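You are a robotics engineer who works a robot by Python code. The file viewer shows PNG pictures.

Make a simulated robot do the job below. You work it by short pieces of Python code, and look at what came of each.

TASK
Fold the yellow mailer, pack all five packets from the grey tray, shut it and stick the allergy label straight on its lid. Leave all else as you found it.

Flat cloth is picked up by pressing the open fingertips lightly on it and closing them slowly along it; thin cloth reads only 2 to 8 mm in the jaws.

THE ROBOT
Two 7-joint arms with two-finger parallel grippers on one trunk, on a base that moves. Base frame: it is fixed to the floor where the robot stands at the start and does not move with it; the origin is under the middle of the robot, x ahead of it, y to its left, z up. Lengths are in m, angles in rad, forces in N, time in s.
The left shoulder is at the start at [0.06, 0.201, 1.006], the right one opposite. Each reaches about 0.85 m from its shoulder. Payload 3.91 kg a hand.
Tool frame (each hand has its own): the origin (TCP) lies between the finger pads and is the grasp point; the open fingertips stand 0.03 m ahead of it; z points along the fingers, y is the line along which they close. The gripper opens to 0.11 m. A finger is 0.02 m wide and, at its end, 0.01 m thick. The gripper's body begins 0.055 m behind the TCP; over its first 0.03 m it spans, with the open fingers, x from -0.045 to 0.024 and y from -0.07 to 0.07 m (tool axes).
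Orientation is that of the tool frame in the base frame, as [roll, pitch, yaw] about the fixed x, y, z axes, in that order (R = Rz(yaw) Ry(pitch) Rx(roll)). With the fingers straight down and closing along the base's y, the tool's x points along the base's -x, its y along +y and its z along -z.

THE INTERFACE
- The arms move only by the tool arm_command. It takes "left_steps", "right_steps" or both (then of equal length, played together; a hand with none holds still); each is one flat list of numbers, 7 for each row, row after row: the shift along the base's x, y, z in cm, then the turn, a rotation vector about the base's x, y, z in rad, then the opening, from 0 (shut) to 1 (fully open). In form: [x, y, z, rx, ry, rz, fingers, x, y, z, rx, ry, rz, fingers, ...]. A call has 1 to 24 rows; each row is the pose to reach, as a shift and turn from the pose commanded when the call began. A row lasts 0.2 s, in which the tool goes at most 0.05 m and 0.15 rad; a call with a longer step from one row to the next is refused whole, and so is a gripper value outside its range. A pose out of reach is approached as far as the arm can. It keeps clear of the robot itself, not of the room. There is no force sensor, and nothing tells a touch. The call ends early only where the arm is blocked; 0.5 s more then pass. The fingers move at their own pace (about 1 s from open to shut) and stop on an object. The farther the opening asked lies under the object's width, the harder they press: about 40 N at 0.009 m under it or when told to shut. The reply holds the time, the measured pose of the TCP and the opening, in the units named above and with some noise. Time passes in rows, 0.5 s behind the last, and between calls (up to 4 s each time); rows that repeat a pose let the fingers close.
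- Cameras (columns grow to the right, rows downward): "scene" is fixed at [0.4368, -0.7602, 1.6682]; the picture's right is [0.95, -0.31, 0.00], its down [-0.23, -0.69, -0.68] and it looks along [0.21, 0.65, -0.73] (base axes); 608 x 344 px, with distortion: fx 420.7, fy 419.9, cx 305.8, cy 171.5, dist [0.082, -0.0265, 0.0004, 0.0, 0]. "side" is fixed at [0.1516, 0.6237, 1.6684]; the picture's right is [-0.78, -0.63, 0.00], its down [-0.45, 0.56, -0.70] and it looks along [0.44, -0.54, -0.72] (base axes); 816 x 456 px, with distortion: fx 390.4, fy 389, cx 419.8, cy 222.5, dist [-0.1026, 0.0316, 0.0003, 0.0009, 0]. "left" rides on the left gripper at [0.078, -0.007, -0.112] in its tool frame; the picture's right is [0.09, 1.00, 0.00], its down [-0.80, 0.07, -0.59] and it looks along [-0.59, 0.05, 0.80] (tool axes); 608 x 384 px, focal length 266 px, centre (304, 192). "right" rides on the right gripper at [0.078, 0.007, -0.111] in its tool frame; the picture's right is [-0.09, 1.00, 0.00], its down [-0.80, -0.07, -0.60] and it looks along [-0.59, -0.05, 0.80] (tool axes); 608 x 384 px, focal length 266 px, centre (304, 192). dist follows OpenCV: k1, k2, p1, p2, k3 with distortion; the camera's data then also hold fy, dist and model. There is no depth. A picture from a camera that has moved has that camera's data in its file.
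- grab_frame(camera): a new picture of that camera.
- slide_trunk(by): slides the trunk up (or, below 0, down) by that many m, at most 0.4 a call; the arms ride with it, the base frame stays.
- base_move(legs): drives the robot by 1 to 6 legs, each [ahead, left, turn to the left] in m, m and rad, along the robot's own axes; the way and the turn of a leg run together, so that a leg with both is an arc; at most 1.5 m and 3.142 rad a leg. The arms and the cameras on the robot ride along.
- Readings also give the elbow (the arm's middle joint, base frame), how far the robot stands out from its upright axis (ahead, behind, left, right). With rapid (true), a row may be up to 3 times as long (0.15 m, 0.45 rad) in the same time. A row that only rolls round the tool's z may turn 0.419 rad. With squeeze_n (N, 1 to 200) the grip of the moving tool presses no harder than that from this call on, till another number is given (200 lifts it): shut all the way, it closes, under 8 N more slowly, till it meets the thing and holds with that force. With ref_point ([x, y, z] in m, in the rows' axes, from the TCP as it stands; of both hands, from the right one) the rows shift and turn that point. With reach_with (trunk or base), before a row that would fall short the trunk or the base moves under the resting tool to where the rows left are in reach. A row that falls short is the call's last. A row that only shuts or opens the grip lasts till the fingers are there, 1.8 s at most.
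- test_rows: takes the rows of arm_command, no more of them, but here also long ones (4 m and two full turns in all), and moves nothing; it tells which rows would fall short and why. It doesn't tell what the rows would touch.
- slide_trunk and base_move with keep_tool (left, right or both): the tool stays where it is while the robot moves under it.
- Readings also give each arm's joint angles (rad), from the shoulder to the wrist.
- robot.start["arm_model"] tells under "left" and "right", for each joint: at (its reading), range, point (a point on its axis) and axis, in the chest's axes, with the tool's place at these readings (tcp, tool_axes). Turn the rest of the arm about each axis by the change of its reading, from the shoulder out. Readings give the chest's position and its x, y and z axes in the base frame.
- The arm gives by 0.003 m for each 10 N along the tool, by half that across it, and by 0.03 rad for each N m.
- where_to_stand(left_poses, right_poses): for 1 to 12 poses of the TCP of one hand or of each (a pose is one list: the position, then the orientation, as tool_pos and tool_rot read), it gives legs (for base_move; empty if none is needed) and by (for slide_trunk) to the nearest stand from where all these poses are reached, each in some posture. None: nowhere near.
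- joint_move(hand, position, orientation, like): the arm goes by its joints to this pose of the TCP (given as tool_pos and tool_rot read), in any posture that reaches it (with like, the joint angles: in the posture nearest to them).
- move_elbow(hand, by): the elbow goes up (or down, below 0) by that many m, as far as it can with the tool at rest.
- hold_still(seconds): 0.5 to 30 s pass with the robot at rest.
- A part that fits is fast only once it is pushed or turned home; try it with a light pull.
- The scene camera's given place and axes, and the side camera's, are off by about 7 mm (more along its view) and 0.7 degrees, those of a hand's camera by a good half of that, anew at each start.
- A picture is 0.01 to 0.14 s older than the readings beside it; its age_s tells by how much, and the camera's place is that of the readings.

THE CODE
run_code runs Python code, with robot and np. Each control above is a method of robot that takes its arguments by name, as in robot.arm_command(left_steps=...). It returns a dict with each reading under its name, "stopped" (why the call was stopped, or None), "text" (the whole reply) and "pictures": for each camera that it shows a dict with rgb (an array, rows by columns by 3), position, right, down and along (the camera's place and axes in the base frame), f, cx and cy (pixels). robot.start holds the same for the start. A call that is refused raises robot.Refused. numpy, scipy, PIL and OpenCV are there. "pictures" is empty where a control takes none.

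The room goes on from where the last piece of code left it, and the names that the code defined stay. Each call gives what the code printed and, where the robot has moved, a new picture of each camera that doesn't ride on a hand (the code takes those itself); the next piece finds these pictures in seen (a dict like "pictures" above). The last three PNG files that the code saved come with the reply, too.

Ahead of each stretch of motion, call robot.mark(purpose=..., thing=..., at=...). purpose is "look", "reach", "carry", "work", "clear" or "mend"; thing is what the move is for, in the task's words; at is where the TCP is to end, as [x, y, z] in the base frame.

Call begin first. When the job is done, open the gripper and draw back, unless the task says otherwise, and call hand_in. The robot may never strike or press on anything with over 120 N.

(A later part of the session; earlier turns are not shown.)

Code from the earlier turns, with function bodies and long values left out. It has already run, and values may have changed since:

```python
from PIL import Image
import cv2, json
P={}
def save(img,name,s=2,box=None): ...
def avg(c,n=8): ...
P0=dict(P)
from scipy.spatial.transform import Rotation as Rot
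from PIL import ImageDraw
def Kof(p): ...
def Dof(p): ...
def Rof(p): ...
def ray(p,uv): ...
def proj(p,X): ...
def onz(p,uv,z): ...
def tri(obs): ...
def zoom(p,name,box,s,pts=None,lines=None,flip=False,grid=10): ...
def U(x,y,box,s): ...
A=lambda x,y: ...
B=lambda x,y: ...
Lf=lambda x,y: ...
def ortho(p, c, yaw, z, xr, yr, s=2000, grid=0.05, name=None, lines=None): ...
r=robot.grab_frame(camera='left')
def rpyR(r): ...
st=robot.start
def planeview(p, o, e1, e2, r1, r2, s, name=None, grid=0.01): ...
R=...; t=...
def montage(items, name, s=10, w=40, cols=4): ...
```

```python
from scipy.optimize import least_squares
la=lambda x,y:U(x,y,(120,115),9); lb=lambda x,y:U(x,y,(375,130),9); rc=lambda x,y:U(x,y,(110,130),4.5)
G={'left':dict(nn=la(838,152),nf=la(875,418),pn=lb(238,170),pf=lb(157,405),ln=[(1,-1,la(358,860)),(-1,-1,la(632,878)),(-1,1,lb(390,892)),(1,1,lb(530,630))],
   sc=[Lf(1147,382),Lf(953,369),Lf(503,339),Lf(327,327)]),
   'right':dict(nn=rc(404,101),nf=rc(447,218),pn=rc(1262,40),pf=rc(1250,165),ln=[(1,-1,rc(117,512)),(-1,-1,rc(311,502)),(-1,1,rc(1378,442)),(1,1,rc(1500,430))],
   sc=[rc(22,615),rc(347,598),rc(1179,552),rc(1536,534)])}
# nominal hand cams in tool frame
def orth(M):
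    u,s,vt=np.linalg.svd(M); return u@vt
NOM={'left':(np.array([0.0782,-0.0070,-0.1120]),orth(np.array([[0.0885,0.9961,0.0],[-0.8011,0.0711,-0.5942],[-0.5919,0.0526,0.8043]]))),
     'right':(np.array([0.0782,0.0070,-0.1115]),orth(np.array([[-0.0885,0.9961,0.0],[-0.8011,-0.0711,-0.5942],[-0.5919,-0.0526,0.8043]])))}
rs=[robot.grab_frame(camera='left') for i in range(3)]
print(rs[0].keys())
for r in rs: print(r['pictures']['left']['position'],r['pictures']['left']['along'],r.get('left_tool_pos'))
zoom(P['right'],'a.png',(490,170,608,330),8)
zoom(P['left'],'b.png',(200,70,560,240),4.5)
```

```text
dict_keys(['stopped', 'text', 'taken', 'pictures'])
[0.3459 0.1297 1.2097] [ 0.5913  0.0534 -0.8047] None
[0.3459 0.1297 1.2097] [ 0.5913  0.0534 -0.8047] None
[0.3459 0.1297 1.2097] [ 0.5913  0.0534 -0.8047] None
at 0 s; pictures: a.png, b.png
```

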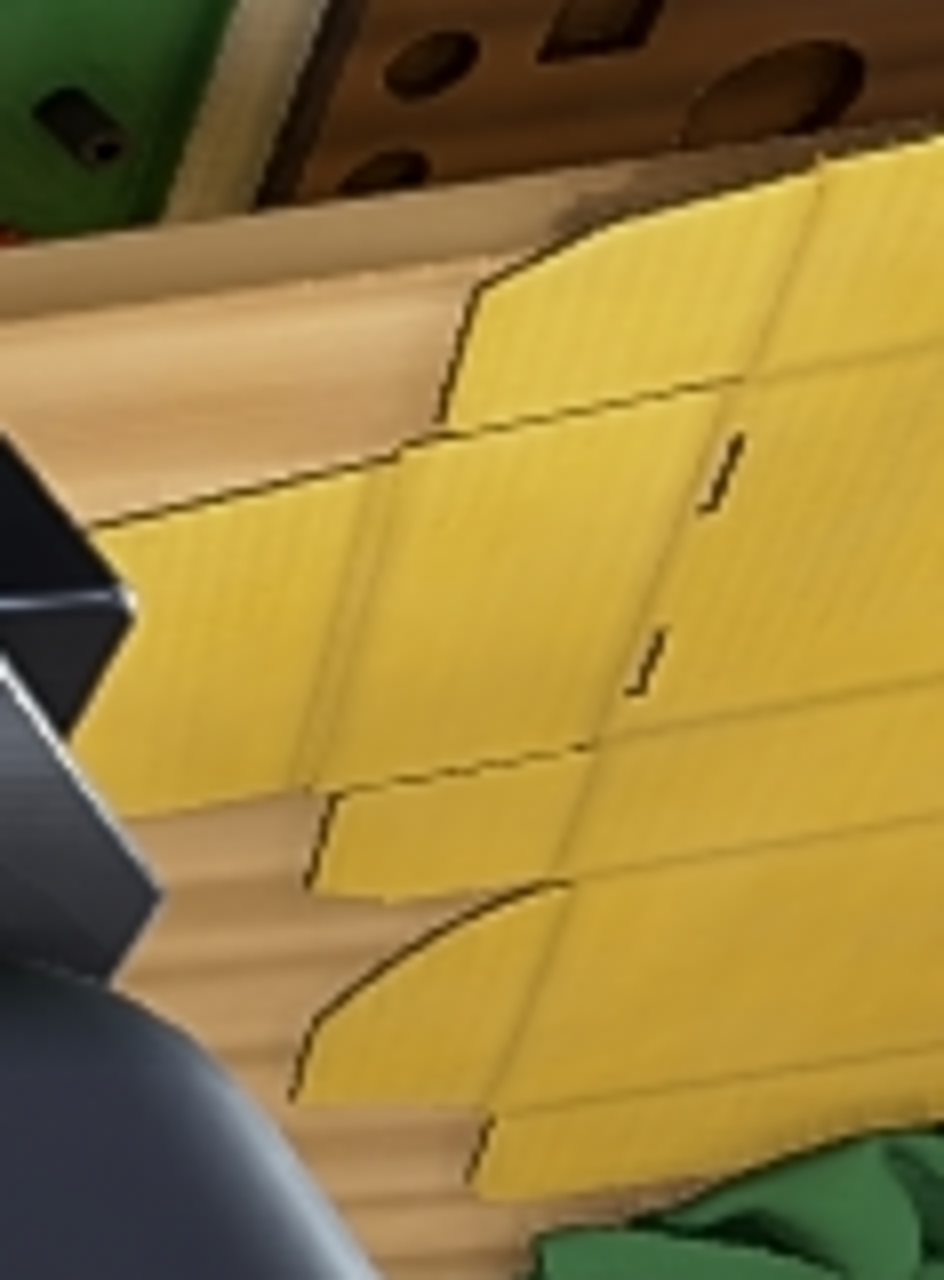

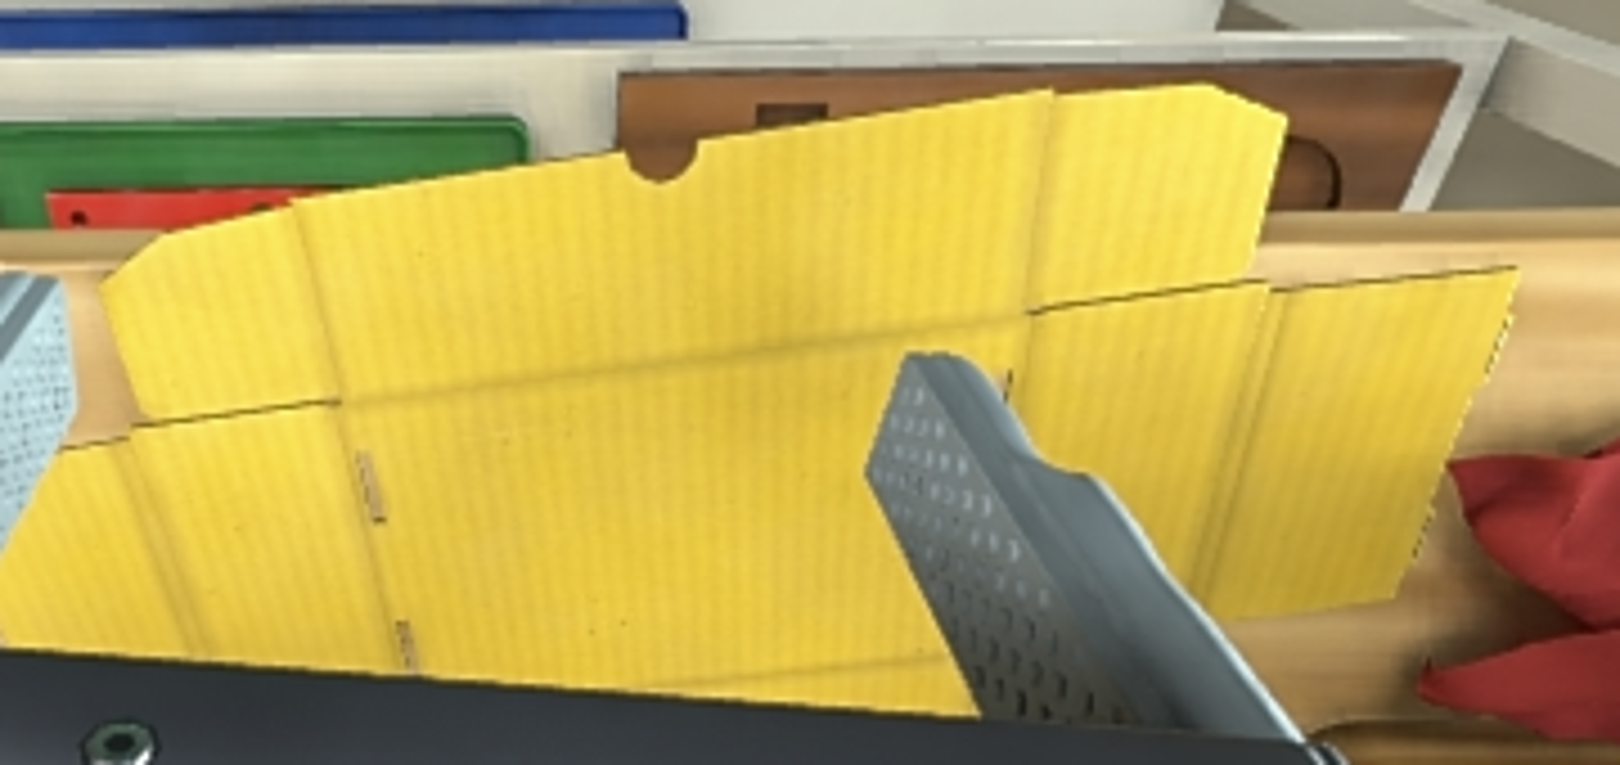

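```python
ra=lambda x,y:U(x,y,(490,170),8); lc=lambda x,y:U(x,y,(200,70),4.5)
# feature name -> initial (u,|v|)
F0={'cF':(-0.075,0.111),'cB':(0.073,0.111),'lidh':(0.145,0.104),'lidf':(0.285,0.101),'inB':(0.065,0.264),'inF':(-0.068,0.264),
    'earF':(-0.128,0.18),'earB':(0.128,0.18),'wing':(0.256,0.166),'fw':(-0.146,0.111),'slF':(-0.039,0.107),'slB':(0.037,0.107),'earB0':(0.075,0.18)}
OB={'scene':[('cF',-1,A(562,722)),('cF',1,A(298,382)),('cB',-1,A(920,570)),('cB',1,A(638,262)),('lidh',-1,A(1070,493)),('lidh',1,A(799,217)),('lidf',-1,A(1368,362)),('lidf',1,A(1096,122)),
   ('inB',-1,A(1124,824)),('inB',1,A(458,92)),('inF',1,A(175,186)),('inF',-1,A(790,976)),('earF',-1,A(510,893)),('earB',-1,A(1138,624)),('earB',1,A(682,144)),('wing',-1,A(1406,480)),('wing',1,A(957,66)),
   ('fw',1,A(133,445)),('fw',-1,A(382,792)),('slF',-1,A(644,677)),('slB',-1,A(829,601)),('slF',1,A(388,361)),('slB',1,A(562,298)),('earB0',-1,A(1028,672))],
 'side':[('cF',-1,B(1240,407)),('cF',1,B(955,882)),('cB',-1,B(900,283)),('cB',1,B(582,717)),('lidh',-1,B(740,232)),('lidh',1,B(425,624)),('lidf',-1,B(443,138)),('lidf',1,B(135,473)),
   ('inB',-1,B(1088,54)),('inB',1,B(343,1085)),('inF',1,B(697,1268)),('earF',1,B(1000,1117)),('earB',-1,B(872,133)),('earB',1,B(347,801)),('wing',-1,B(590,64)),('wing',1,B(80,634)),
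   ('fw',1,B(1138,966)),('fw',-1,B(1406,470)),('slF',-1,B(1149,381)),('slB',-1,B(974,316)),('slF',1,B(868,827)),('slB',1,B(675,740)),('earB0',1,B(462,860))],
 'left':[('cF',-1,lc(341,402)),('cF',1,lc(1028,313)),('inF',1,lc(1520,268)),('inB',1,lc(1396,595)),('earF',1,lc(1287,118)),('earF',-1,lc(102,287)),('fw',1,lc(1052,90)),('fw',-1,lc(290,200)),('slF',-1,lc(372,487))],
 'right':[('cF',-1,ra(745,378)),('cB',-1,ra(597,746)),('lidh',-1,ra(575,885)),('lidf',-1,ra(493,1115)),('earF',-1,ra(482,293)),('earB',-1,ra(312,890)),('earB0',-1,ra(336,798)),('wing',-1,ra(297,1100)),('fw',-1,ra(822,160)),('slF',-1,ra(720,474)),('slB',-1,ra(645,663))]}
fn=list(F0); cams=['scene','side','left','right']
def corr(p,c6):
    q=dict(p); R=Rof(p); q['position']=np.array(p['position'])+R.T@c6[:3]
    R2=Rot.from_rotvec(c6[3:]).as_matrix()@orth(R); q['right'],q['down'],q['along']=R2; return q
def toolcam(h):
    t,R=NOM[h]; return dict(position=t,right=R[0],down=R[1],along=R[2],f=266.4,cx=304.,cy=192.)
def linedist(p,X1,X2,uv):
    a,b=proj(p,[X1,X2]); n=np.array([b[1]-a[1],a[0]-b[0]]); n/=np.linalg.norm(n); return n@(np.array(uv)-a)
def unpack(x):
    C={c:x[6*i:6*i+6] for i,c in enumerate(cams)}; pose=x[24:28]; f=x[28:28+2*len(fn)].reshape(-1,2); g=x[28+2*len(fn):]
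    return C,pose,f,g
def resid(x):
    C,pose,f,g=unpack(x); r=[]
    cs,sn=np.cos(pose[3]),np.sin(pose[3])
    for c in cams:
        q=corr(P0[c],C[c])
        X=[]
        for k,sg,uv in OB[c]:
            u,v=f[fn.index(k)]; v=v*sg; X.append([pose[0]+cs*u-sn*v,pose[1]+sn*u+cs*v,pose[2]])
        r+=list(((proj(q,X)-np.array([o[2] for o in OB[c]]))/0.5).ravel())
        k=1 if c in('scene','side') else 0.55
        r+=list(C[c][:3]/(np.array([.004,.004,.007])*k)); r+=list(C[c][3:]/(0.008*k))
    w,zt,sx,sz,s1,s2,hy=g[:7]
    for h in('left','right'):
        q=corr(toolcam(h),C[h]); d=G[h]
        X=[[w,-hy,zt],[-w,-hy,zt],[w,hy,zt],[-w,hy,zt],[sx,-s1,sz],[sx,-s2,sz],[sx,s2,sz],[sx,s1,sz]]
        r+=list(((proj(q,X)-np.array([d['nn'],d['nf'],d['pn'],d['pf']]+d['sc']))/0.5).ravel())
        for a,b,uv in d['ln']: r.append(linedist(q,[a*w,b*hy,zt],[a*w,b*hy,-0.04],uv)/0.6)
    r+=[(w-.0098)/.0005,(zt-.03)/.001,(sx-.024)/.001,(hy-.0551)/.0002]
    r.append((f[0,0]+f[1,0])/1e-4)
    return np.array(r)
x0=np.r_[np.zeros(24),[0.5995,0.2273,0.86,0.239],np.array([F0[k] for k in fn]).ravel(),[.01,.03,.024,-.063,.045,.025,.055]]
sol=least_squares(resid,x0,x_scale=0.01,loss='soft_l1')
C,pose,f,g=unpack(sol.x); cov=np.linalg.inv(sol.jac.T@sol.jac); sd=np.sqrt(np.diag(cov))
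np.set_printoptions(precision=4,suppress=True,linewidth=160)
print(np.sqrt(np.mean(sol.fun**2)),np.abs(sol.fun).max())
for i,c in enumerate(cams): print(c,C[c],sd[6*i:6*i+6])
print(pose,np.degrees(pose[3]),sd[24:28]); print({k:tuple(v.round(4)) for k,v in zip(fn,f)}); print(g)
```

```text
0.7528623295535053 5.692688638075651
scene [ 0.0006  0.0004 -0.0064  0.0032  0.0075 -0.0017] [0.0033 0.003  0.0053 0.0024 0.0028 0.0026]
side [-0.0003  0.0001  0.0046  0.0045 -0.0027  0.0062] [0.0032 0.0031 0.0036 0.0029 0.0033 0.0027]
left [-0.0018  0.0019 -0.0003 -0.0028  0.0003  0.0048] [0.0003 0.0007 0.001  0.003  0.0019 0.0014]
right [ 0.0045 -0.0021  0.0014  0.0048 -0.006   0.0049] [0.0002 0.0007 0.001  0.002  0.0017 0.0013]
[0.5918 0.228  0.859  0.2402] 13.76261478512145 [0.0015 0.0009 0.0017 0.002 ]
{'cF': (np.float64(-0.0734), np.float64(0.1113)), 'cB': (np.float64(0.0734), np.float64(0.1115)), 'lidh': (np.float64(0.1442), np.float64(0.1041)), 'lidf': (np.float64(0.2845), np.float64(0.0979)), 'inB': (np.float64(0.0648), np.float64(0.2606)), 'inF': (np.float64(-0.0657), np.float64(0.2603)), 'earF': (np.float64(-0.1246), np.float64(0.1773)), 'earB': (np.float64(0.1254), np.float64(0.1769)), 'wing': (np.float64(0.2546), np.float64(0.1631)), 'fw': (np.float64(-0.1422), np.float64(0.1114)), 'slF': (np.float64(-0.0382), np.float64(0.1074)), 'slB': (np.float64(0.0379), np.float64(0.1072)), 'earB0': (np.float64(0.0777), np.float64(0.1776))}
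[ 0.0096  0.0299  0.023  -0.0627  0.0451  0.0248  0.0551]
at 0 s; pictures: none, as the robot has not moved
```

```python
CAL=dict(C)
def fix(p,c): return corr(p,CAL[c])
def shot(c,n=3): return fix(avg(c,n),c)
Q0={c:fix(P0[c],c) for c in cams}
bc=pose[:2].copy(); byaw=pose[3]; ZB=pose[2]
ortho(Q0['left'],bc,byaw,ZB,(-0.16,0.09),(-0.2,0.28),3400,0.01,'a.png')
ortho(Q0['side'],bc,byaw,ZB,(0.0,0.37),(-0.2,0.2),3400,0.01,'b.png')
ortho(Q0['scene'],(0,0),0,ZB-0.0015,(0.42,0.62),(-0.5,0.7),1400,0.02,'c.png')
for uv in [la(100,135),la(800,125),lc(1300,238),lc(1600,238),(30,128),(600,121)]: print(onz(Q0['left'],uv,ZB-0.002))
for uv in [ra(10,318),ra(470,258)]: print(onz(Q0['right'],uv,ZB-0.002))
```

```text
[ 0.5202 -0.1018  0.857 ]
[0.5084 0.0075 0.857 ]
[0.4636 0.3939 0.857 ]
[0.4551 0.4855 0.857 ]
[ 0.531 -0.242  0.857]
[0.4475 0.5456 0.857 ]
[ 0.5138 -0.082   0.857 ]
[0.5036 0.0203 0.857 ]
at 0 s; pictures: a.png, b.png, c.png
```

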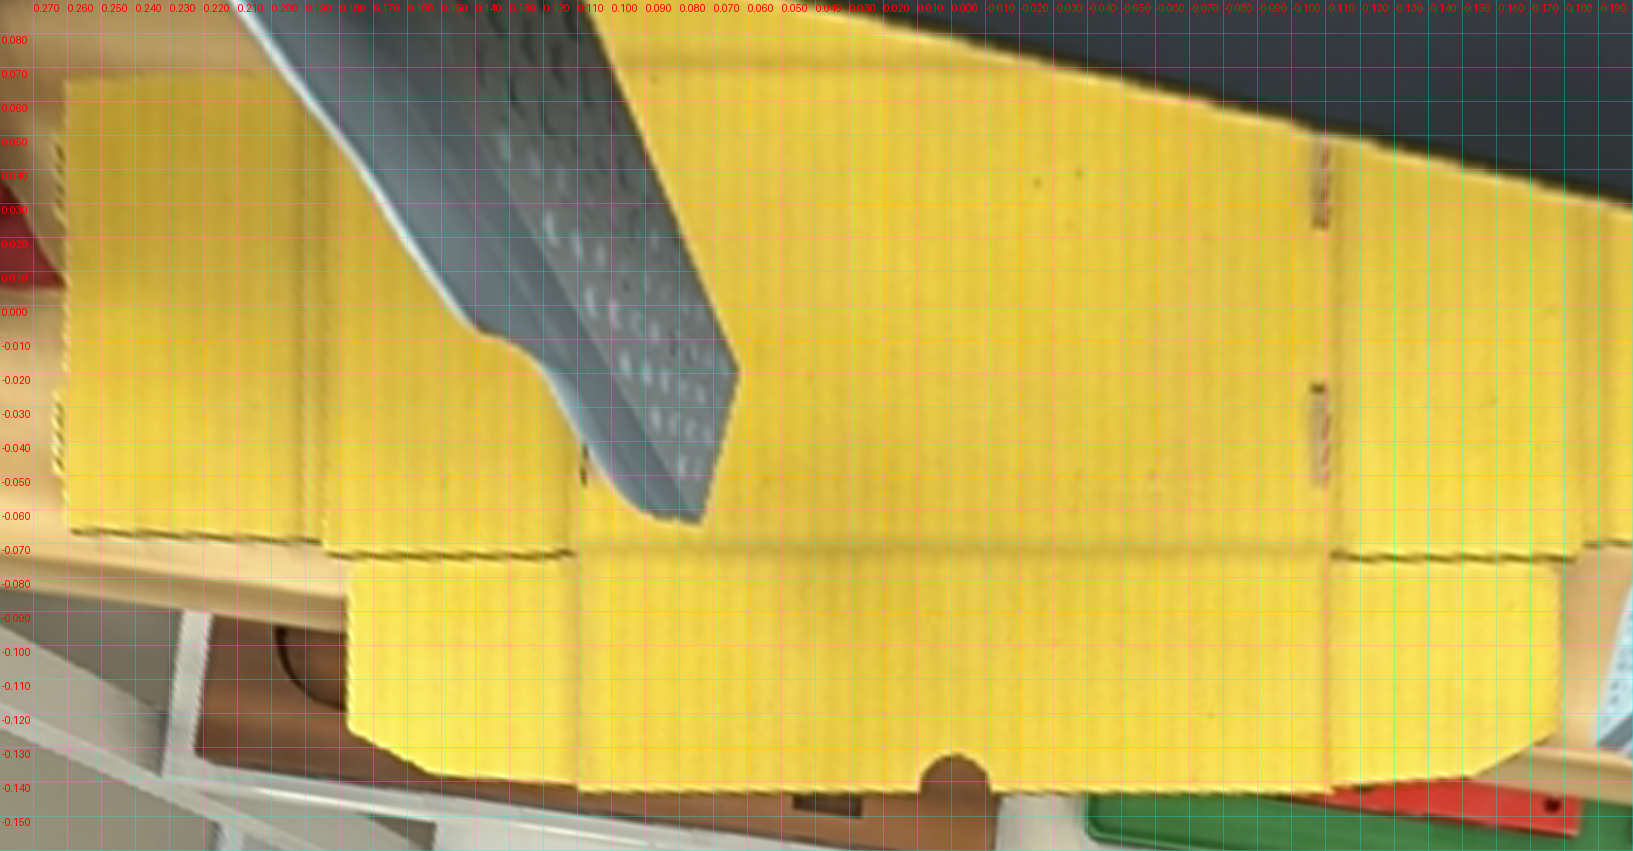

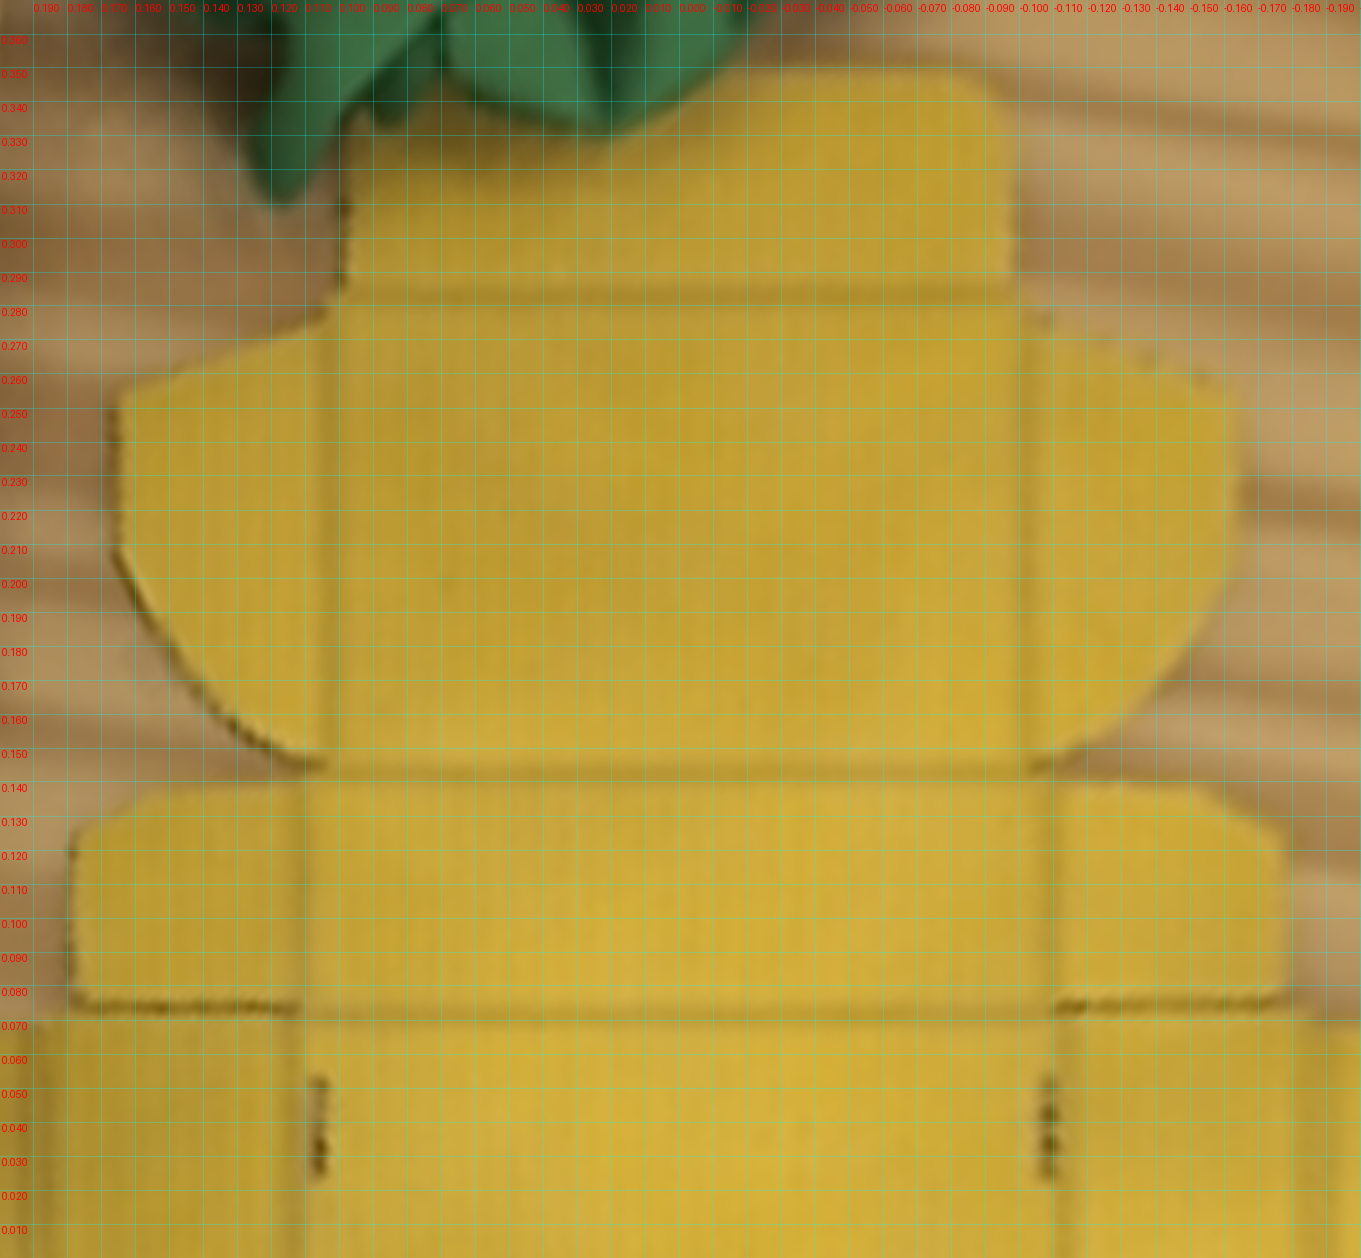

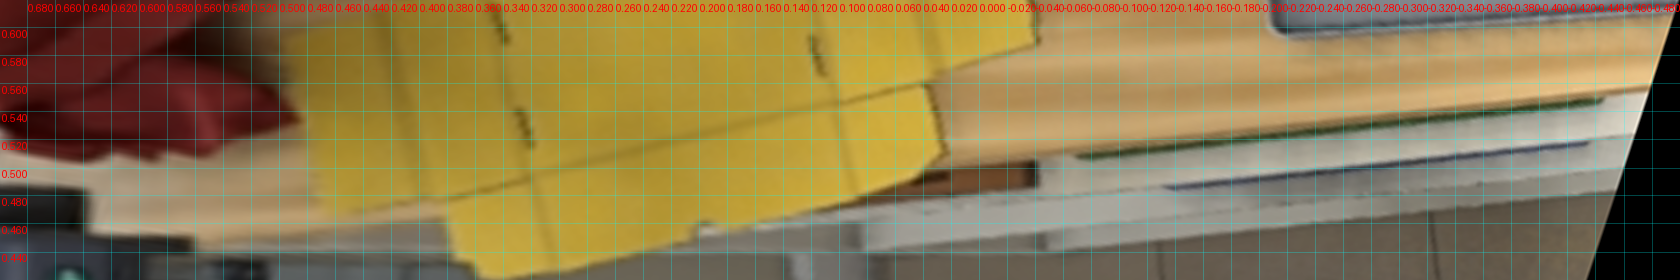

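```python
import textwrap
lib=r'''
D2R=np.pi/180
def Rx(a): return Rot.from_rotvec([a*D2R,0,0]).as_matrix()
def Ry(a): return Rot.from_rotvec([0,a*D2R,0]).as_matrix()
def Rz(a): return Rot.from_rotvec([0,0,a*D2R]).as_matrix()
def TT(R=np.eye(3),t=(0,0,0)):
    T=np.eye(4); T[:3,:3]=R; T[:3,3]=t; return T
def about(R,p): p=np.array(p,float); return TT(R,p-R@p)
def ap(T,X): return np.asarray(X,float)@T[:3,:3].T+T[:3,3]
inv=np.linalg.inv
def toolR(z,x):
    z=np.array(z,float); z/=np.linalg.norm(z); x=np.array(x,float); x-=z*(x@z); x/=np.linalg.norm(x); return np.stack([x,np.cross(z,x),z],1)
HU,HV,HW=0.0715,0.1135,0.0715
def mir(p,s): return [(a,b*s) for a,b in p]
PAN={'base':(None,None,None,[(-HU,-HV),(HU,-HV),(HU,HV),(-HU,HV)]),
 'front':('base',(-HU,0),(0,1,0),[(-HU,-.111),(-HU,.111),(-.143,.111),(-.143,-.111)]),
 'back':('base',(HU,0),(0,-1,0),[(HU,-.111),(HU,.111),(.143,.111),(.143,-.111)]),
 'lid':('back',(.143,0),(0,-1,0),[(.143,-.103),(.143,.103),(.283,.103),(.283,-.103)]),
 'tuck':('lid',(.283,0),(0,-1,0),[(.283,-.099),(.283,.099),(.333,.099),(.345,.093),(.35,.082),(.35,-.082),(.345,-.093),(.333,-.099)])}
for s,n in((1,'L'),(-1,'R')):
    PAN['earF'+n]=('front',(0,.1105*s),(s,0,0),mir([(-.074,.1105),(-.076,.178),(-.125,.178),(-.138,.154),(-.141,.1105)],s))
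    PAN['earB'+n]=('back',(0,.1105*s),(s,0,0),mir([(.074,.1105),(.076,.178),(.125,.178),(.138,.154),(.141,.1105)],s))
    PAN['out'+n]=('base',(0,HV*s),(s,0,0),mir([(-.0725,HV),(.0725,HV),(.0725,.185),(-.0725,.185)],s))
    PAN['sp'+n]=('out'+n,(0,.185*s),(s,0,0),mir([(-.069,.185),(.069,.185),(.069,.1915),(-.069,.1915)],s))
    PAN['in'+n]=('sp'+n,(0,.1915*s),(s,0,0),mir([(-.069,.1915),(.069,.1915),(.065,.2605),(-.065,.2605)],s))
    PAN['wing'+n]=('lid',(0,.103*s),(s,0,0),mir([(.146,.103),(.150,.118),(.162,.135),(.182,.151),(.208,.164),(.2545,.164),(.277,.103)],s))
def panT(B,ang):
    T={}
    for k,(par,p,ax,poly) in PAN.items():
        T[k]=B if par is None else T[par]@about(Rot.from_rotvec(np.array(ax)*ang.get(k,0)*D2R).as_matrix(),(p[0],p[1],0))
    return T
def poly3(k): return np.array([(a,b,0) for a,b in PAN[k][3]])
def samp(k,d=0.005):
    pl=np.array(PAN[k][3]); lo,hi=pl.min(0),pl.max(0); out=[]
    for a in np.arange(lo[0],hi[0],d):
        for b in np.arange(lo[1],hi[1],d):
            if cv2.pointPolygonTest((pl*1000).astype(np.float32),(a*1000,b*1000),False)>0: out.append((a,b))
    for i in range(len(pl)):
        a,b=pl[i],pl[(i+1)%len(pl)]; n=int(np.linalg.norm(b-a)/0.003)+2; out+=list(np.linspace(a,b,n))
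    o=np.array(out); return np.c_[o,np.zeros(len(o))]
SAMP={k:samp(k) for k in PAN}
def outlines(B,ang,keys=None):
    T=panT(B,ang); return [ap(T[k],np.r_[poly3(k),poly3(k)[:1]]) for k in (keys or PAN)]
def gboxes(op):
    h=op/2; b={}
    for s,n in((1,'+'),(-1,'-')):
        yy=lambda a,c:sorted((s*(h+a),s*(h+c)))
        b['tip'+n]=((-.01,.01),yy(0,.0095),(0,.03)); b['fin'+n]=((-.01,.01),yy(0,.014),(-.043,.002)); b['car'+n]=((-.014,.014),yy(0,.017),(-.065,-.042))
    b['body']=((-.025,.025),(-.054,.054),(-.115,-.055)); b['pod']=((-.046,-.024),(-.035,.035),(-.125,-.07))
    b['wrist']=((-.042,.042),(-.042,.042),(-.2,-.115)); b['joint']=((-.055,.055),(-.055,.055),(-.26,-.16)); b['cam']=((.066,.108),(-.03,.03),(-.14,-.1)); b['brk']=((.03,.1),(-.02,.02),(-.155,-.125))
    return {k:np.array(v,float) for k,v in b.items()}
def sdbox(b,X):
    q=np.abs(X-b.mean(1))-(b[:,1]-b[:,0])/2; return np.linalg.norm(np.maximum(q,0),axis=1)+np.minimum(q.max(1),0)
def corners(b): return np.array([[x,y,z] for x in b[0] for y in b[1] for z in b[2]])
def gpts(op,d=0.01):
    out=[]
    for k,b in gboxes(op).items():
        g=np.stack(np.meshgrid(*[np.linspace(a,c,int((c-a)/d)+2) for a,c in b]),-1).reshape(-1,3); out.append(g[np.abs(sdbox(b,g))<1e-6])
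    return np.concatenate(out)
def clear(T,op,B,ang,lim=0.008,skip=()):
    Tp=panT(B,ang); Ti=inv(T); res={}; gb=gboxes(op)
    for k in PAN:
        if k in skip: continue
        X=ap(Ti@Tp[k],SAMP[k])
        if np.linalg.norm(X-[0,0,-.1],axis=1).min()>0.2: continue
        for n,b in gb.items():
            d=sdbox(b,X).min()
            if d<lim: res[n+':'+k]=round(d*1000,1)
    X=ap(T,gpts(op)); Xt=ap(inv(TAB),X); m=Xt[:,0]>-0.004
    if m.any() and Xt[m,2].min()<lim: res['table']=round(Xt[m,2].min()*1000,1)
    return {k:float(v) for k,v in res.items()}
def handgap(T1,o1,T2,o2):
    X=ap(inv(T1)@T2,gpts(o2)); return min(sdbox(b,X).min() for b in gboxes(o1).values())
def glines(T,op):
    L=[]
    for k,b in gboxes(op).items():
        if k in('joint','wrist','brk'): continue
        c=ap(T,corners(b))
        for i,j in((0,1),(2,3),(4,5),(6,7),(0,2),(1,3),(4,6),(5,7),(0,4),(1,5),(2,6),(3,7)): L.append(c[[i,j]])
    return L
def lerpT(A_,B_,s):
    r=Rot.from_matrix(B_[:3,:3]@A_[:3,:3].T).as_rotvec(); return TT(Rot.from_rotvec(r*s).as_matrix()@A_[:3,:3],A_[:3,3]*(1-s)+B_[:3,3]*s)
def dist(A_,B_): return np.linalg.norm(A_[:3,3]-B_[:3,3]),Rot.from_matrix(B_[:3,:3]@A_[:3,:3].T).magnitude()
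def pr(T): return list(map(float,np.r_[T[:3,3],Rot.from_matrix(T[:3,:3]).as_euler('xyz')].round(4)))
def meas(r,h): return TT(rpyR(r[h+'_tool_rot']),r[h+'_tool_pos'])
def rowsof(h,path):
    out=[]
    for T,op in path:
        out+=list((T[:3,3]-CMD[h][:3,3])*100)+list(Rot.from_matrix(T[:3,:3]@CMD[h][:3,:3].T).as_rotvec())+[min(1,max(0,op/0.11))]
    return [round(float(v),5) for v in out]
def seg(A_,B_,o0,o1=None,v=0.04,w=0.13,n=None,ease=False):
    d,a=dist(A_,B_); n=n or max(1,int(np.ceil(max(d/v,a/w)-1e-6))); o1=o0 if o1 is None else o1
    return [(lerpT(A_,B_,(i+1)/n),o0+(o1-o0)*(i+1)/n) for i in range(n)]
def via(keys,v=0.04,w=0.135,n=None,smooth=2):
    # keys: [(T,op),...] ; rounded corners, even pace
    fine=[keys[0]]
    for (A_,a),(B_,b) in zip(keys[:-1],keys[1:]):
        d,r=dist(A_,B_); m=max(1,int(np.ceil(max(d/v,r/w,abs(a-b)/0.025)*6))); fine+=seg(A_,B_,a,b,n=m)
    for it in range(smooth*8):
        fine=[fine[0]]+[(lerpT(fine[i][0],lerpT(fine[i-1][0],fine[i+1][0],.5),.5),(fine[i][1]*2+fine[i-1][1]+fine[i+1][1])/4) for i in range(1,len(fine)-1)]+[fine[-1]]
    c=[0]
    for (A_,a),(B_,b) in zip(fine[:-1],fine[1:]):
        d,r=dist(A_,B_); c.append(c[-1]+max(d/v,r/w,abs(a-b)/0.025,1e-6))
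    c=np.array(c); n=n or max(1,int(np.ceil(c[-1]-1e-6))); out=[]
    for s in np.linspace(0,c[-1],n+1)[1:]:
        i=min(len(c)-2,np.searchsorted(c,s)-1); f_=(s-c[i])/(c[i+1]-c[i]); out.append((lerpT(fine[i][0],fine[i+1][0],f_),fine[i][1]*(1-f_)+fine[i+1][1]*f_))
    return out
def test(left=None,right=None):
    kw={}
    for h,p in(('left',left),('right',right)):
        if p: 
            if len(p)>24: p=[p[int(round(i))] for i in np.linspace(0,len(p)-1,24)]
            kw[h+'_steps']=rowsof(h,p)
    r=robot.test_rows(**kw); return r['text']
def report(r,hands=('left','right')):
    for h in hands:
        M=meas(r,h); e=(M[:3,3]-CMD[h][:3,3])*1000; a=Rot.from_matrix(M[:3,:3]@CMD[h][:3,:3].T).as_rotvec()/D2R
        print(h,'pos',M[:3,3].round(4),'err mm',e.round(1),'deg',a.round(2),'open %.4f'%r[h+'_opening'],'q',np.round(r[h+'_joint angles'],2))
    print('t',r['t'],'stopped',r['stopped'],'chest',r['chest position'])
def go(left=None,right=None,quiet=False,**kw):
    global LAST
    n=max(len(left or []),len(right or [])); pp={}
    for h,p in(('left',left),('right',right)):
        if p: pp[h]=list(p)+[p[-1]]*(n-len(p))
    k=int(np.ceil(n/24)); cuts=np.linspace(0,n,k+1).round().astype(int)
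    for a,b in zip(cuts[:-1],cuts[1:]):
        r=robot.arm_command(**{h+'_steps':rowsof(h,p[a:b]) for h,p in pp.items()},**kw); LAST=r
        for h,p in pp.items(): CMD[h]=p[b-1][0].copy(); OP[h]=p[b-1][1]
        extra=[l for l in r['text'].split('\n') if not any(l.startswith(s) for s in('t:','left_','right_','trunk travel','robot x','stands out','chest '))]
        if extra: print('TEXT:',' | '.join(extra))
        if r['stopped']:
            report(r); raise RuntimeError('stopped: %s'%r['stopped'])
    if not quiet: report(r,list(pp))
    return r
def mark(purpose,thing,T): robot.mark(purpose=purpose,thing=thing,at=[float(v) for v in T[:3,3]])
'''
open('lib.py','w').write(lib); exec(lib)
ZT=ZB-0.0015
TAB=TT(Rz(6.3),(0.5065,0,ZT))
BOX=TT(Rz(np.degrees(byaw)),(bc[0],bc[1],ZB-0.00075))
CMD={h:TT(toolR((0,0,-1),(-1,0,0)),st[h+'_tool_pos']) for h in('left','right')}; OP={'left':.11,'right':.11}
GF=TT(toolR((1,0,0),(0,1,0)),(-0.140,0.05,0))   # grasp in flat-blank coordinates
Tg=BOX@GF; Tpre=Tg@TT(t=(0,0,-0.06))
pa=via([(CMD['left'],.11),(Tpre@TT(t=(0,0,-0.0)),.05),(Tg,.04)])
print(len(pa)); print(test(left=pa))
print(robot.where_to_stand(left_poses=[pr(Tpre),pr(Tg),pr(panT(BOX,{'front':60})['front']@GF),pr(panT(BOX,{'front':120})['front']@GF)])['text'])
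```

```text
16
left hand would fall short: row 15 (row 15: the arm would meet the robot's body; short by 0.015 m and 0.07 rad; another posture of the arm reaches the last pose; with reach_with the robot looks for a place from which the rows are in reach)
legs: [[0.15, -0.15, 0.0]]
by: 0.0
at 0 s; pictures: scene, side
```

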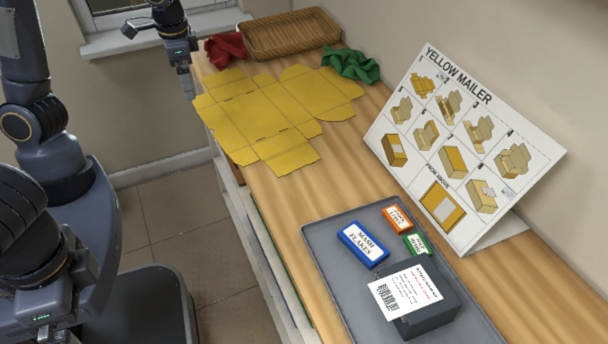

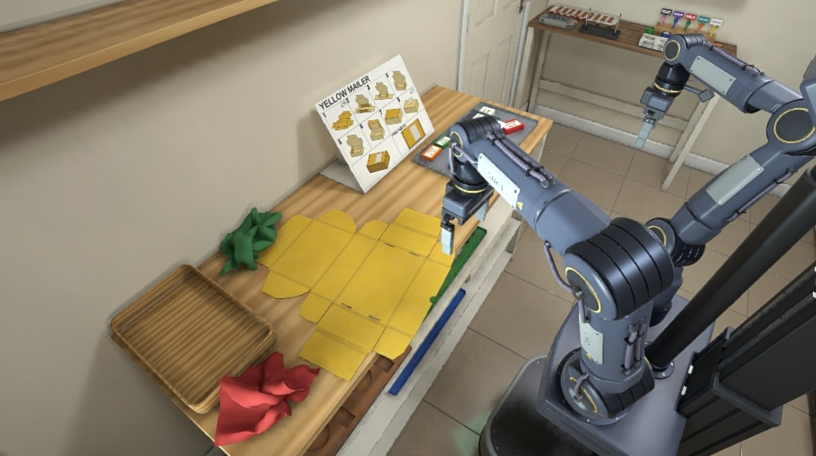

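```python
AM=st['arm_model']
def fk(h,q,chest=None,full=False):
    m=AM[h]; T=np.eye(4); pts_=[]
    for i in range(7):
        pts_.append(ap(T,m['point'][i])); a=np.array(m['axis'][i]); a=a/np.linalg.norm(a)
        T=T@about(Rot.from_rotvec(a*(q[i]-m['at'][i])).as_matrix(),m['point'][i])
    E=T@TT(orth(np.array(m['tool_axes']).T),m['tcp'])
    if chest is not None: E=chest@E; pts_=[ap(chest,p) for p in pts_]
    return (E,pts_) if full else E
def ik(h,T,q0,chest,wt=0.01):
    rg=np.array(AM[h]['range']); q0=np.clip(q0,rg[:,0]+.02,rg[:,1]-.02)
    def r_(q):
        E=fk(h,q,chest); return np.r_[(E[:3,3]-T[:3,3])*5,Rot.from_matrix(E[:3,:3]@T[:3,:3].T).as_rotvec(),wt*(q-q0)]
    s=least_squares(r_,q0,bounds=(rg[:,0]+.01,rg[:,1]-.01),max_nfev=40); return s.x,np.linalg.norm(s.fun[:6])
def chestT(x,y,yaw,z=1.006): return TT(Rz(yaw),(x,y,z))
for inpl in (0,20,40):
  for cam in (1,-1):
    GFx=TT(Rz(-inpl)@toolR((1,0,0),(0,cam,0)),(-0.140,0.06,0))
    Tg=BOX@GFx
    Tm=BOX@TT(Ry(25),(-0.158,0.06,0.02))@TT(GFx[:3,:3])
    pa=via([(CMD['left'],.11),(Tm,.08),(Tg,.04)])
    pa+= [(panT(BOX,{'front':a})['front']@GFx,0) for a in (20,40,60,80,100,120)]
    print(inpl,cam,len(pa),test(left=pa))
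```

```text
0 1 22 left hand would fall short: row 14, 15, 16, 17, 18, 19, 20 (row 14: joint 5 at its end (1 is at the shoulder); short by 0.01 m and 0.14 rad; another posture of the arm reaches the last pose; with reach_with the robot looks for a place from which the rows are in reach)
0 -1 25 left hand would fall short: row 15, 16, 17, 18, 19 (row 15: joint 5, 7 at its end (1 is at the shoulder); short by 0.01 m and 0.087 rad; another posture of the arm reaches the last pose; with reach_with the robot looks for a place from which the rows are in reach)
20 1 23 left hand would fall short: row 16, 17, 18 (row 16: joint 2, 5 at its end (1 is at the shoulder); short by 0.007 m and 0.105 rad; another posture of the arm reaches the last pose; with reach_with the robot looks for a place from which the rows are in reach)
20 -1 24 every row is in reach
40 1 25 every row is in reach
40 -1 23 every row is in reach
at 0 s; pictures: scene, side
```

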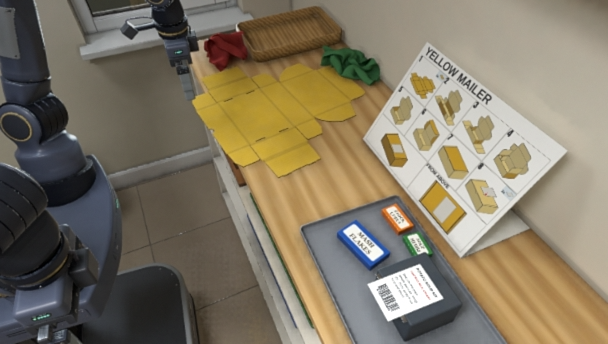

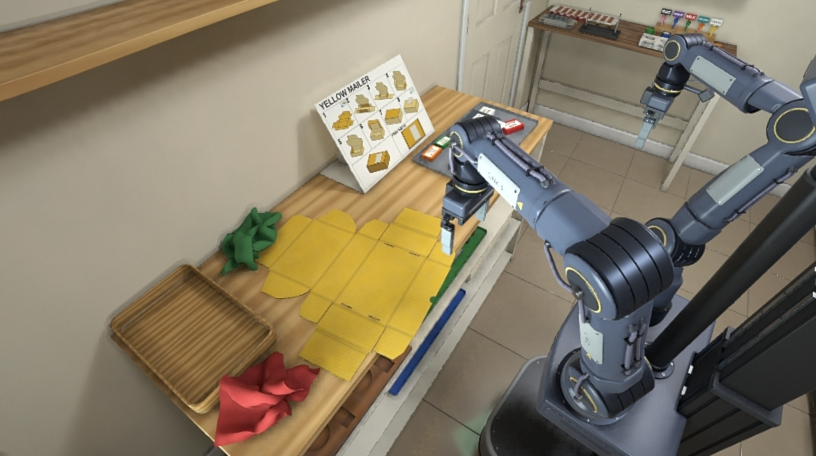

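```python
GF=TT(Rz(-30)@toolR((1,0,0),(0,-1,0)),(-0.142,0.07,0))
Tg=BOX@GF
Tm=BOX@TT(Ry(22),(-0.182,0.09,0.018))@TT(GF[:3,:3])
Tm2=BOX@TT(Ry(4),(-0.172,0.087,0.002))@TT(GF[:3,:3])
pa=via([(CMD['left'],.11),(Tm,.07),(Tm2,.05),(Tg,.03)],smooth=1)
for T,o in pa[-9:]: print(np.round(ap(inv(BOX),T[:3,3]),3),round(o,3),clear(T,o,BOX,{},0.02),clear(T,o+.03,BOX,{},0.02))
print(len(pa),test(left=pa))
fold=[(panT(BOX,{'front':a})['front']@GF,0) for a in np.arange(7.5,121,7.5)]
print(test(left=pa[1::2]+[pa[-1]]+fold[1::2]))
for T,o in fold[::3]: print(clear(T,0.0015,BOX,{},0.01,skip=('front','earFL','earFR')))
ch=chestT(0,0,0); q=np.array(st['left_joint angles'])
for T,o in pa+fold:
    q,e=ik('left',T,q,ch); print(q.round(2),round(e,4))
```

```text
[-0.183  0.04   0.097] 0.084 {} {}
[-0.183  0.05   0.081] 0.081 {} {}
[-0.183  0.06   0.065] 0.079 {} {}
[-0.182  0.07   0.05 ] 0.076 {} {}
[-0.182  0.08   0.034] 0.073 {} {}
[-0.181  0.089  0.018] 0.069 {} {}
[-0.177  0.089  0.01 ] 0.06 {} {}
[-0.172  0.086  0.004] 0.051 {} {}
[-0.142  0.07   0.   ] 0.03 {'tip+:front': 15.0, 'fin+:front': 15.0, 'tip-:front': 15.0, 'fin-:front': 15.0} {}
17 every row is in reach
every row is in reach
{}
{}
{}
{}
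{}
{}
[-0.36  0.22  0.    1.61 -0.28  1.36  0.5 ] 0.0
[-0.32  0.17 -0.03  1.71 -0.23  1.22  0.52] 0.0
[-0.27  0.11 -0.06  1.81 -0.17  1.08  0.53] 0.0
[-0.23  0.07 -0.09  1.9  -0.1   0.94  0.51] 0.0
[-0.18  0.03 -0.12  2.   -0.01  0.8   0.46] 0.0
[-0.14  0.01 -0.17  2.09  0.12  0.66  0.37] 0.0001
[-0.09 -0.   -0.21  2.17  0.33  0.53  0.19] 0.0001
[-0.04  0.01 -0.26  2.25  0.65  0.44 -0.11] 0.0003
[ 0.03  0.03 -0.29  2.32  1.1   0.42 -0.54] 0.0004
[ 0.1   0.09 -0.33  2.38  1.52  0.5  -0.94] 0.0003
[ 0.17  0.17 -0.38  2.43  1.79  0.65 -1.21] 0.0002
[ 0.24  0.28 -0.41  2.46  1.96  0.84 -1.36] 0.0001
[ 0.32  0.41 -0.41  2.49  2.06  1.04 -1.44] 0.0001
[ 0.42  0.56 -0.39  2.49  2.13  1.26 -1.52] 0.0001
[ 0.48  0.71 -0.35  2.46  2.15  1.46 -1.67] 0.0001
[ 0.53  0.83 -0.32  2.41  2.14  1.62 -1.8 ] 0.0001
[ 0.5   0.91 -0.24  2.32  2.22  1.67 -1.85] 0.0
[ 0.45  0.79 -0.25  2.37  2.26  1.5  -1.73] 0.0001
[ 0.4   0.65 -0.26  2.39  2.27  1.3  -1.59] 0.0001
[ 0.35  0.53 -0.26  2.39  2.26  1.08 -1.44] 0.0001
[ 0.31  0.42 -0.25  2.36  2.2   0.85 -1.25] 0.0001
[ 0.29  0.34 -0.22  2.31  2.06  0.63 -1.  ] 0.0001
[ 0.26  0.29 -0.19  2.23  1.77  0.47 -0.6 ] 0.0003
[ 0.14  0.28 -0.29  2.14  1.34  0.44 -0.07] 0.0004
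[-0.01  0.31 -0.44  2.04  0.99  0.52  0.38] 0.0003
[-0.11  0.36 -0.55  1.92  0.79  0.66  0.67] 0.0001
[-0.15  0.42 -0.61  1.8   0.68  0.82  0.87] 0.0001
[-0.16  0.5  -0.64  1.67  0.62  0.98  1.  ] 0.0001
[-0.14  0.59 -0.65  1.53  0.59  1.15  1.11] 0.0001
[-0.1   0.68 -0.65  1.39  0.58  1.32  1.21] 0.0001
[-0.06  0.77 -0.64  1.24  0.58  1.48  1.3 ] 0.0001
[-0.    0.87 -0.63  1.08  0.59  1.64  1.39] 0.0001
[ 0.05  0.97 -0.61  0.91  0.61  1.81  1.48] 0.0001
at 0 s; pictures: scene, side
```

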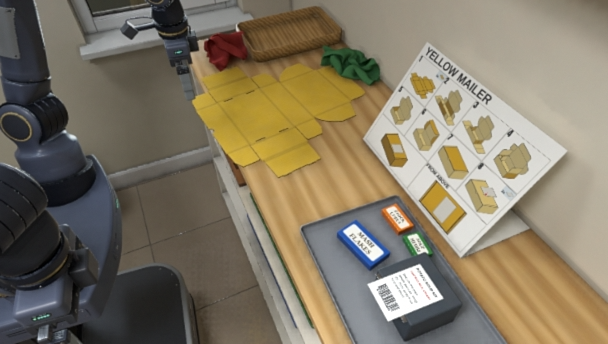

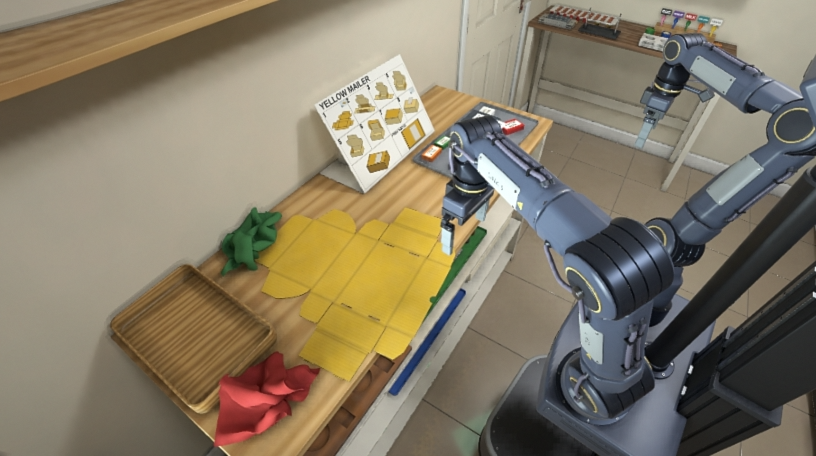

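```python
mark('reach','front wall of the yellow mailer',Tg)
Tp=Tg@TT(t=(0,0,-0.014))
pa=via([(CMD['left'],.11),(Tm,.065),(Tm2,.045),(Tp,.03)],smooth=1)
r=go(left=pa)
pl=shot('left'); 
zoom(pl,'a.png',(0,0,608,384),2.5,lines=outlines(BOX,{}))
zoom(pl,'b.png',(220,60,400,260),6,lines=outlines(BOX,{},['front'])+glines(meas(r,'left'),r['left_opening'])[:72])
```

```text
TEXT: left joints allow a turn about the tool's z of: [1.396, -6.283]
left pos [0.4232 0.2663 0.858 ] err mm [-0.6  0.2 -0.2] deg [0.11 0.16 0.01] open 0.0300 q [ 0.51  0.92 -0.29  2.35  2.18  1.72 -1.86]
t 4.0 stopped None chest [0.0002, 0.0004, 1.0059]
at 4 s; pictures: scene, side, a.png, b.png
```

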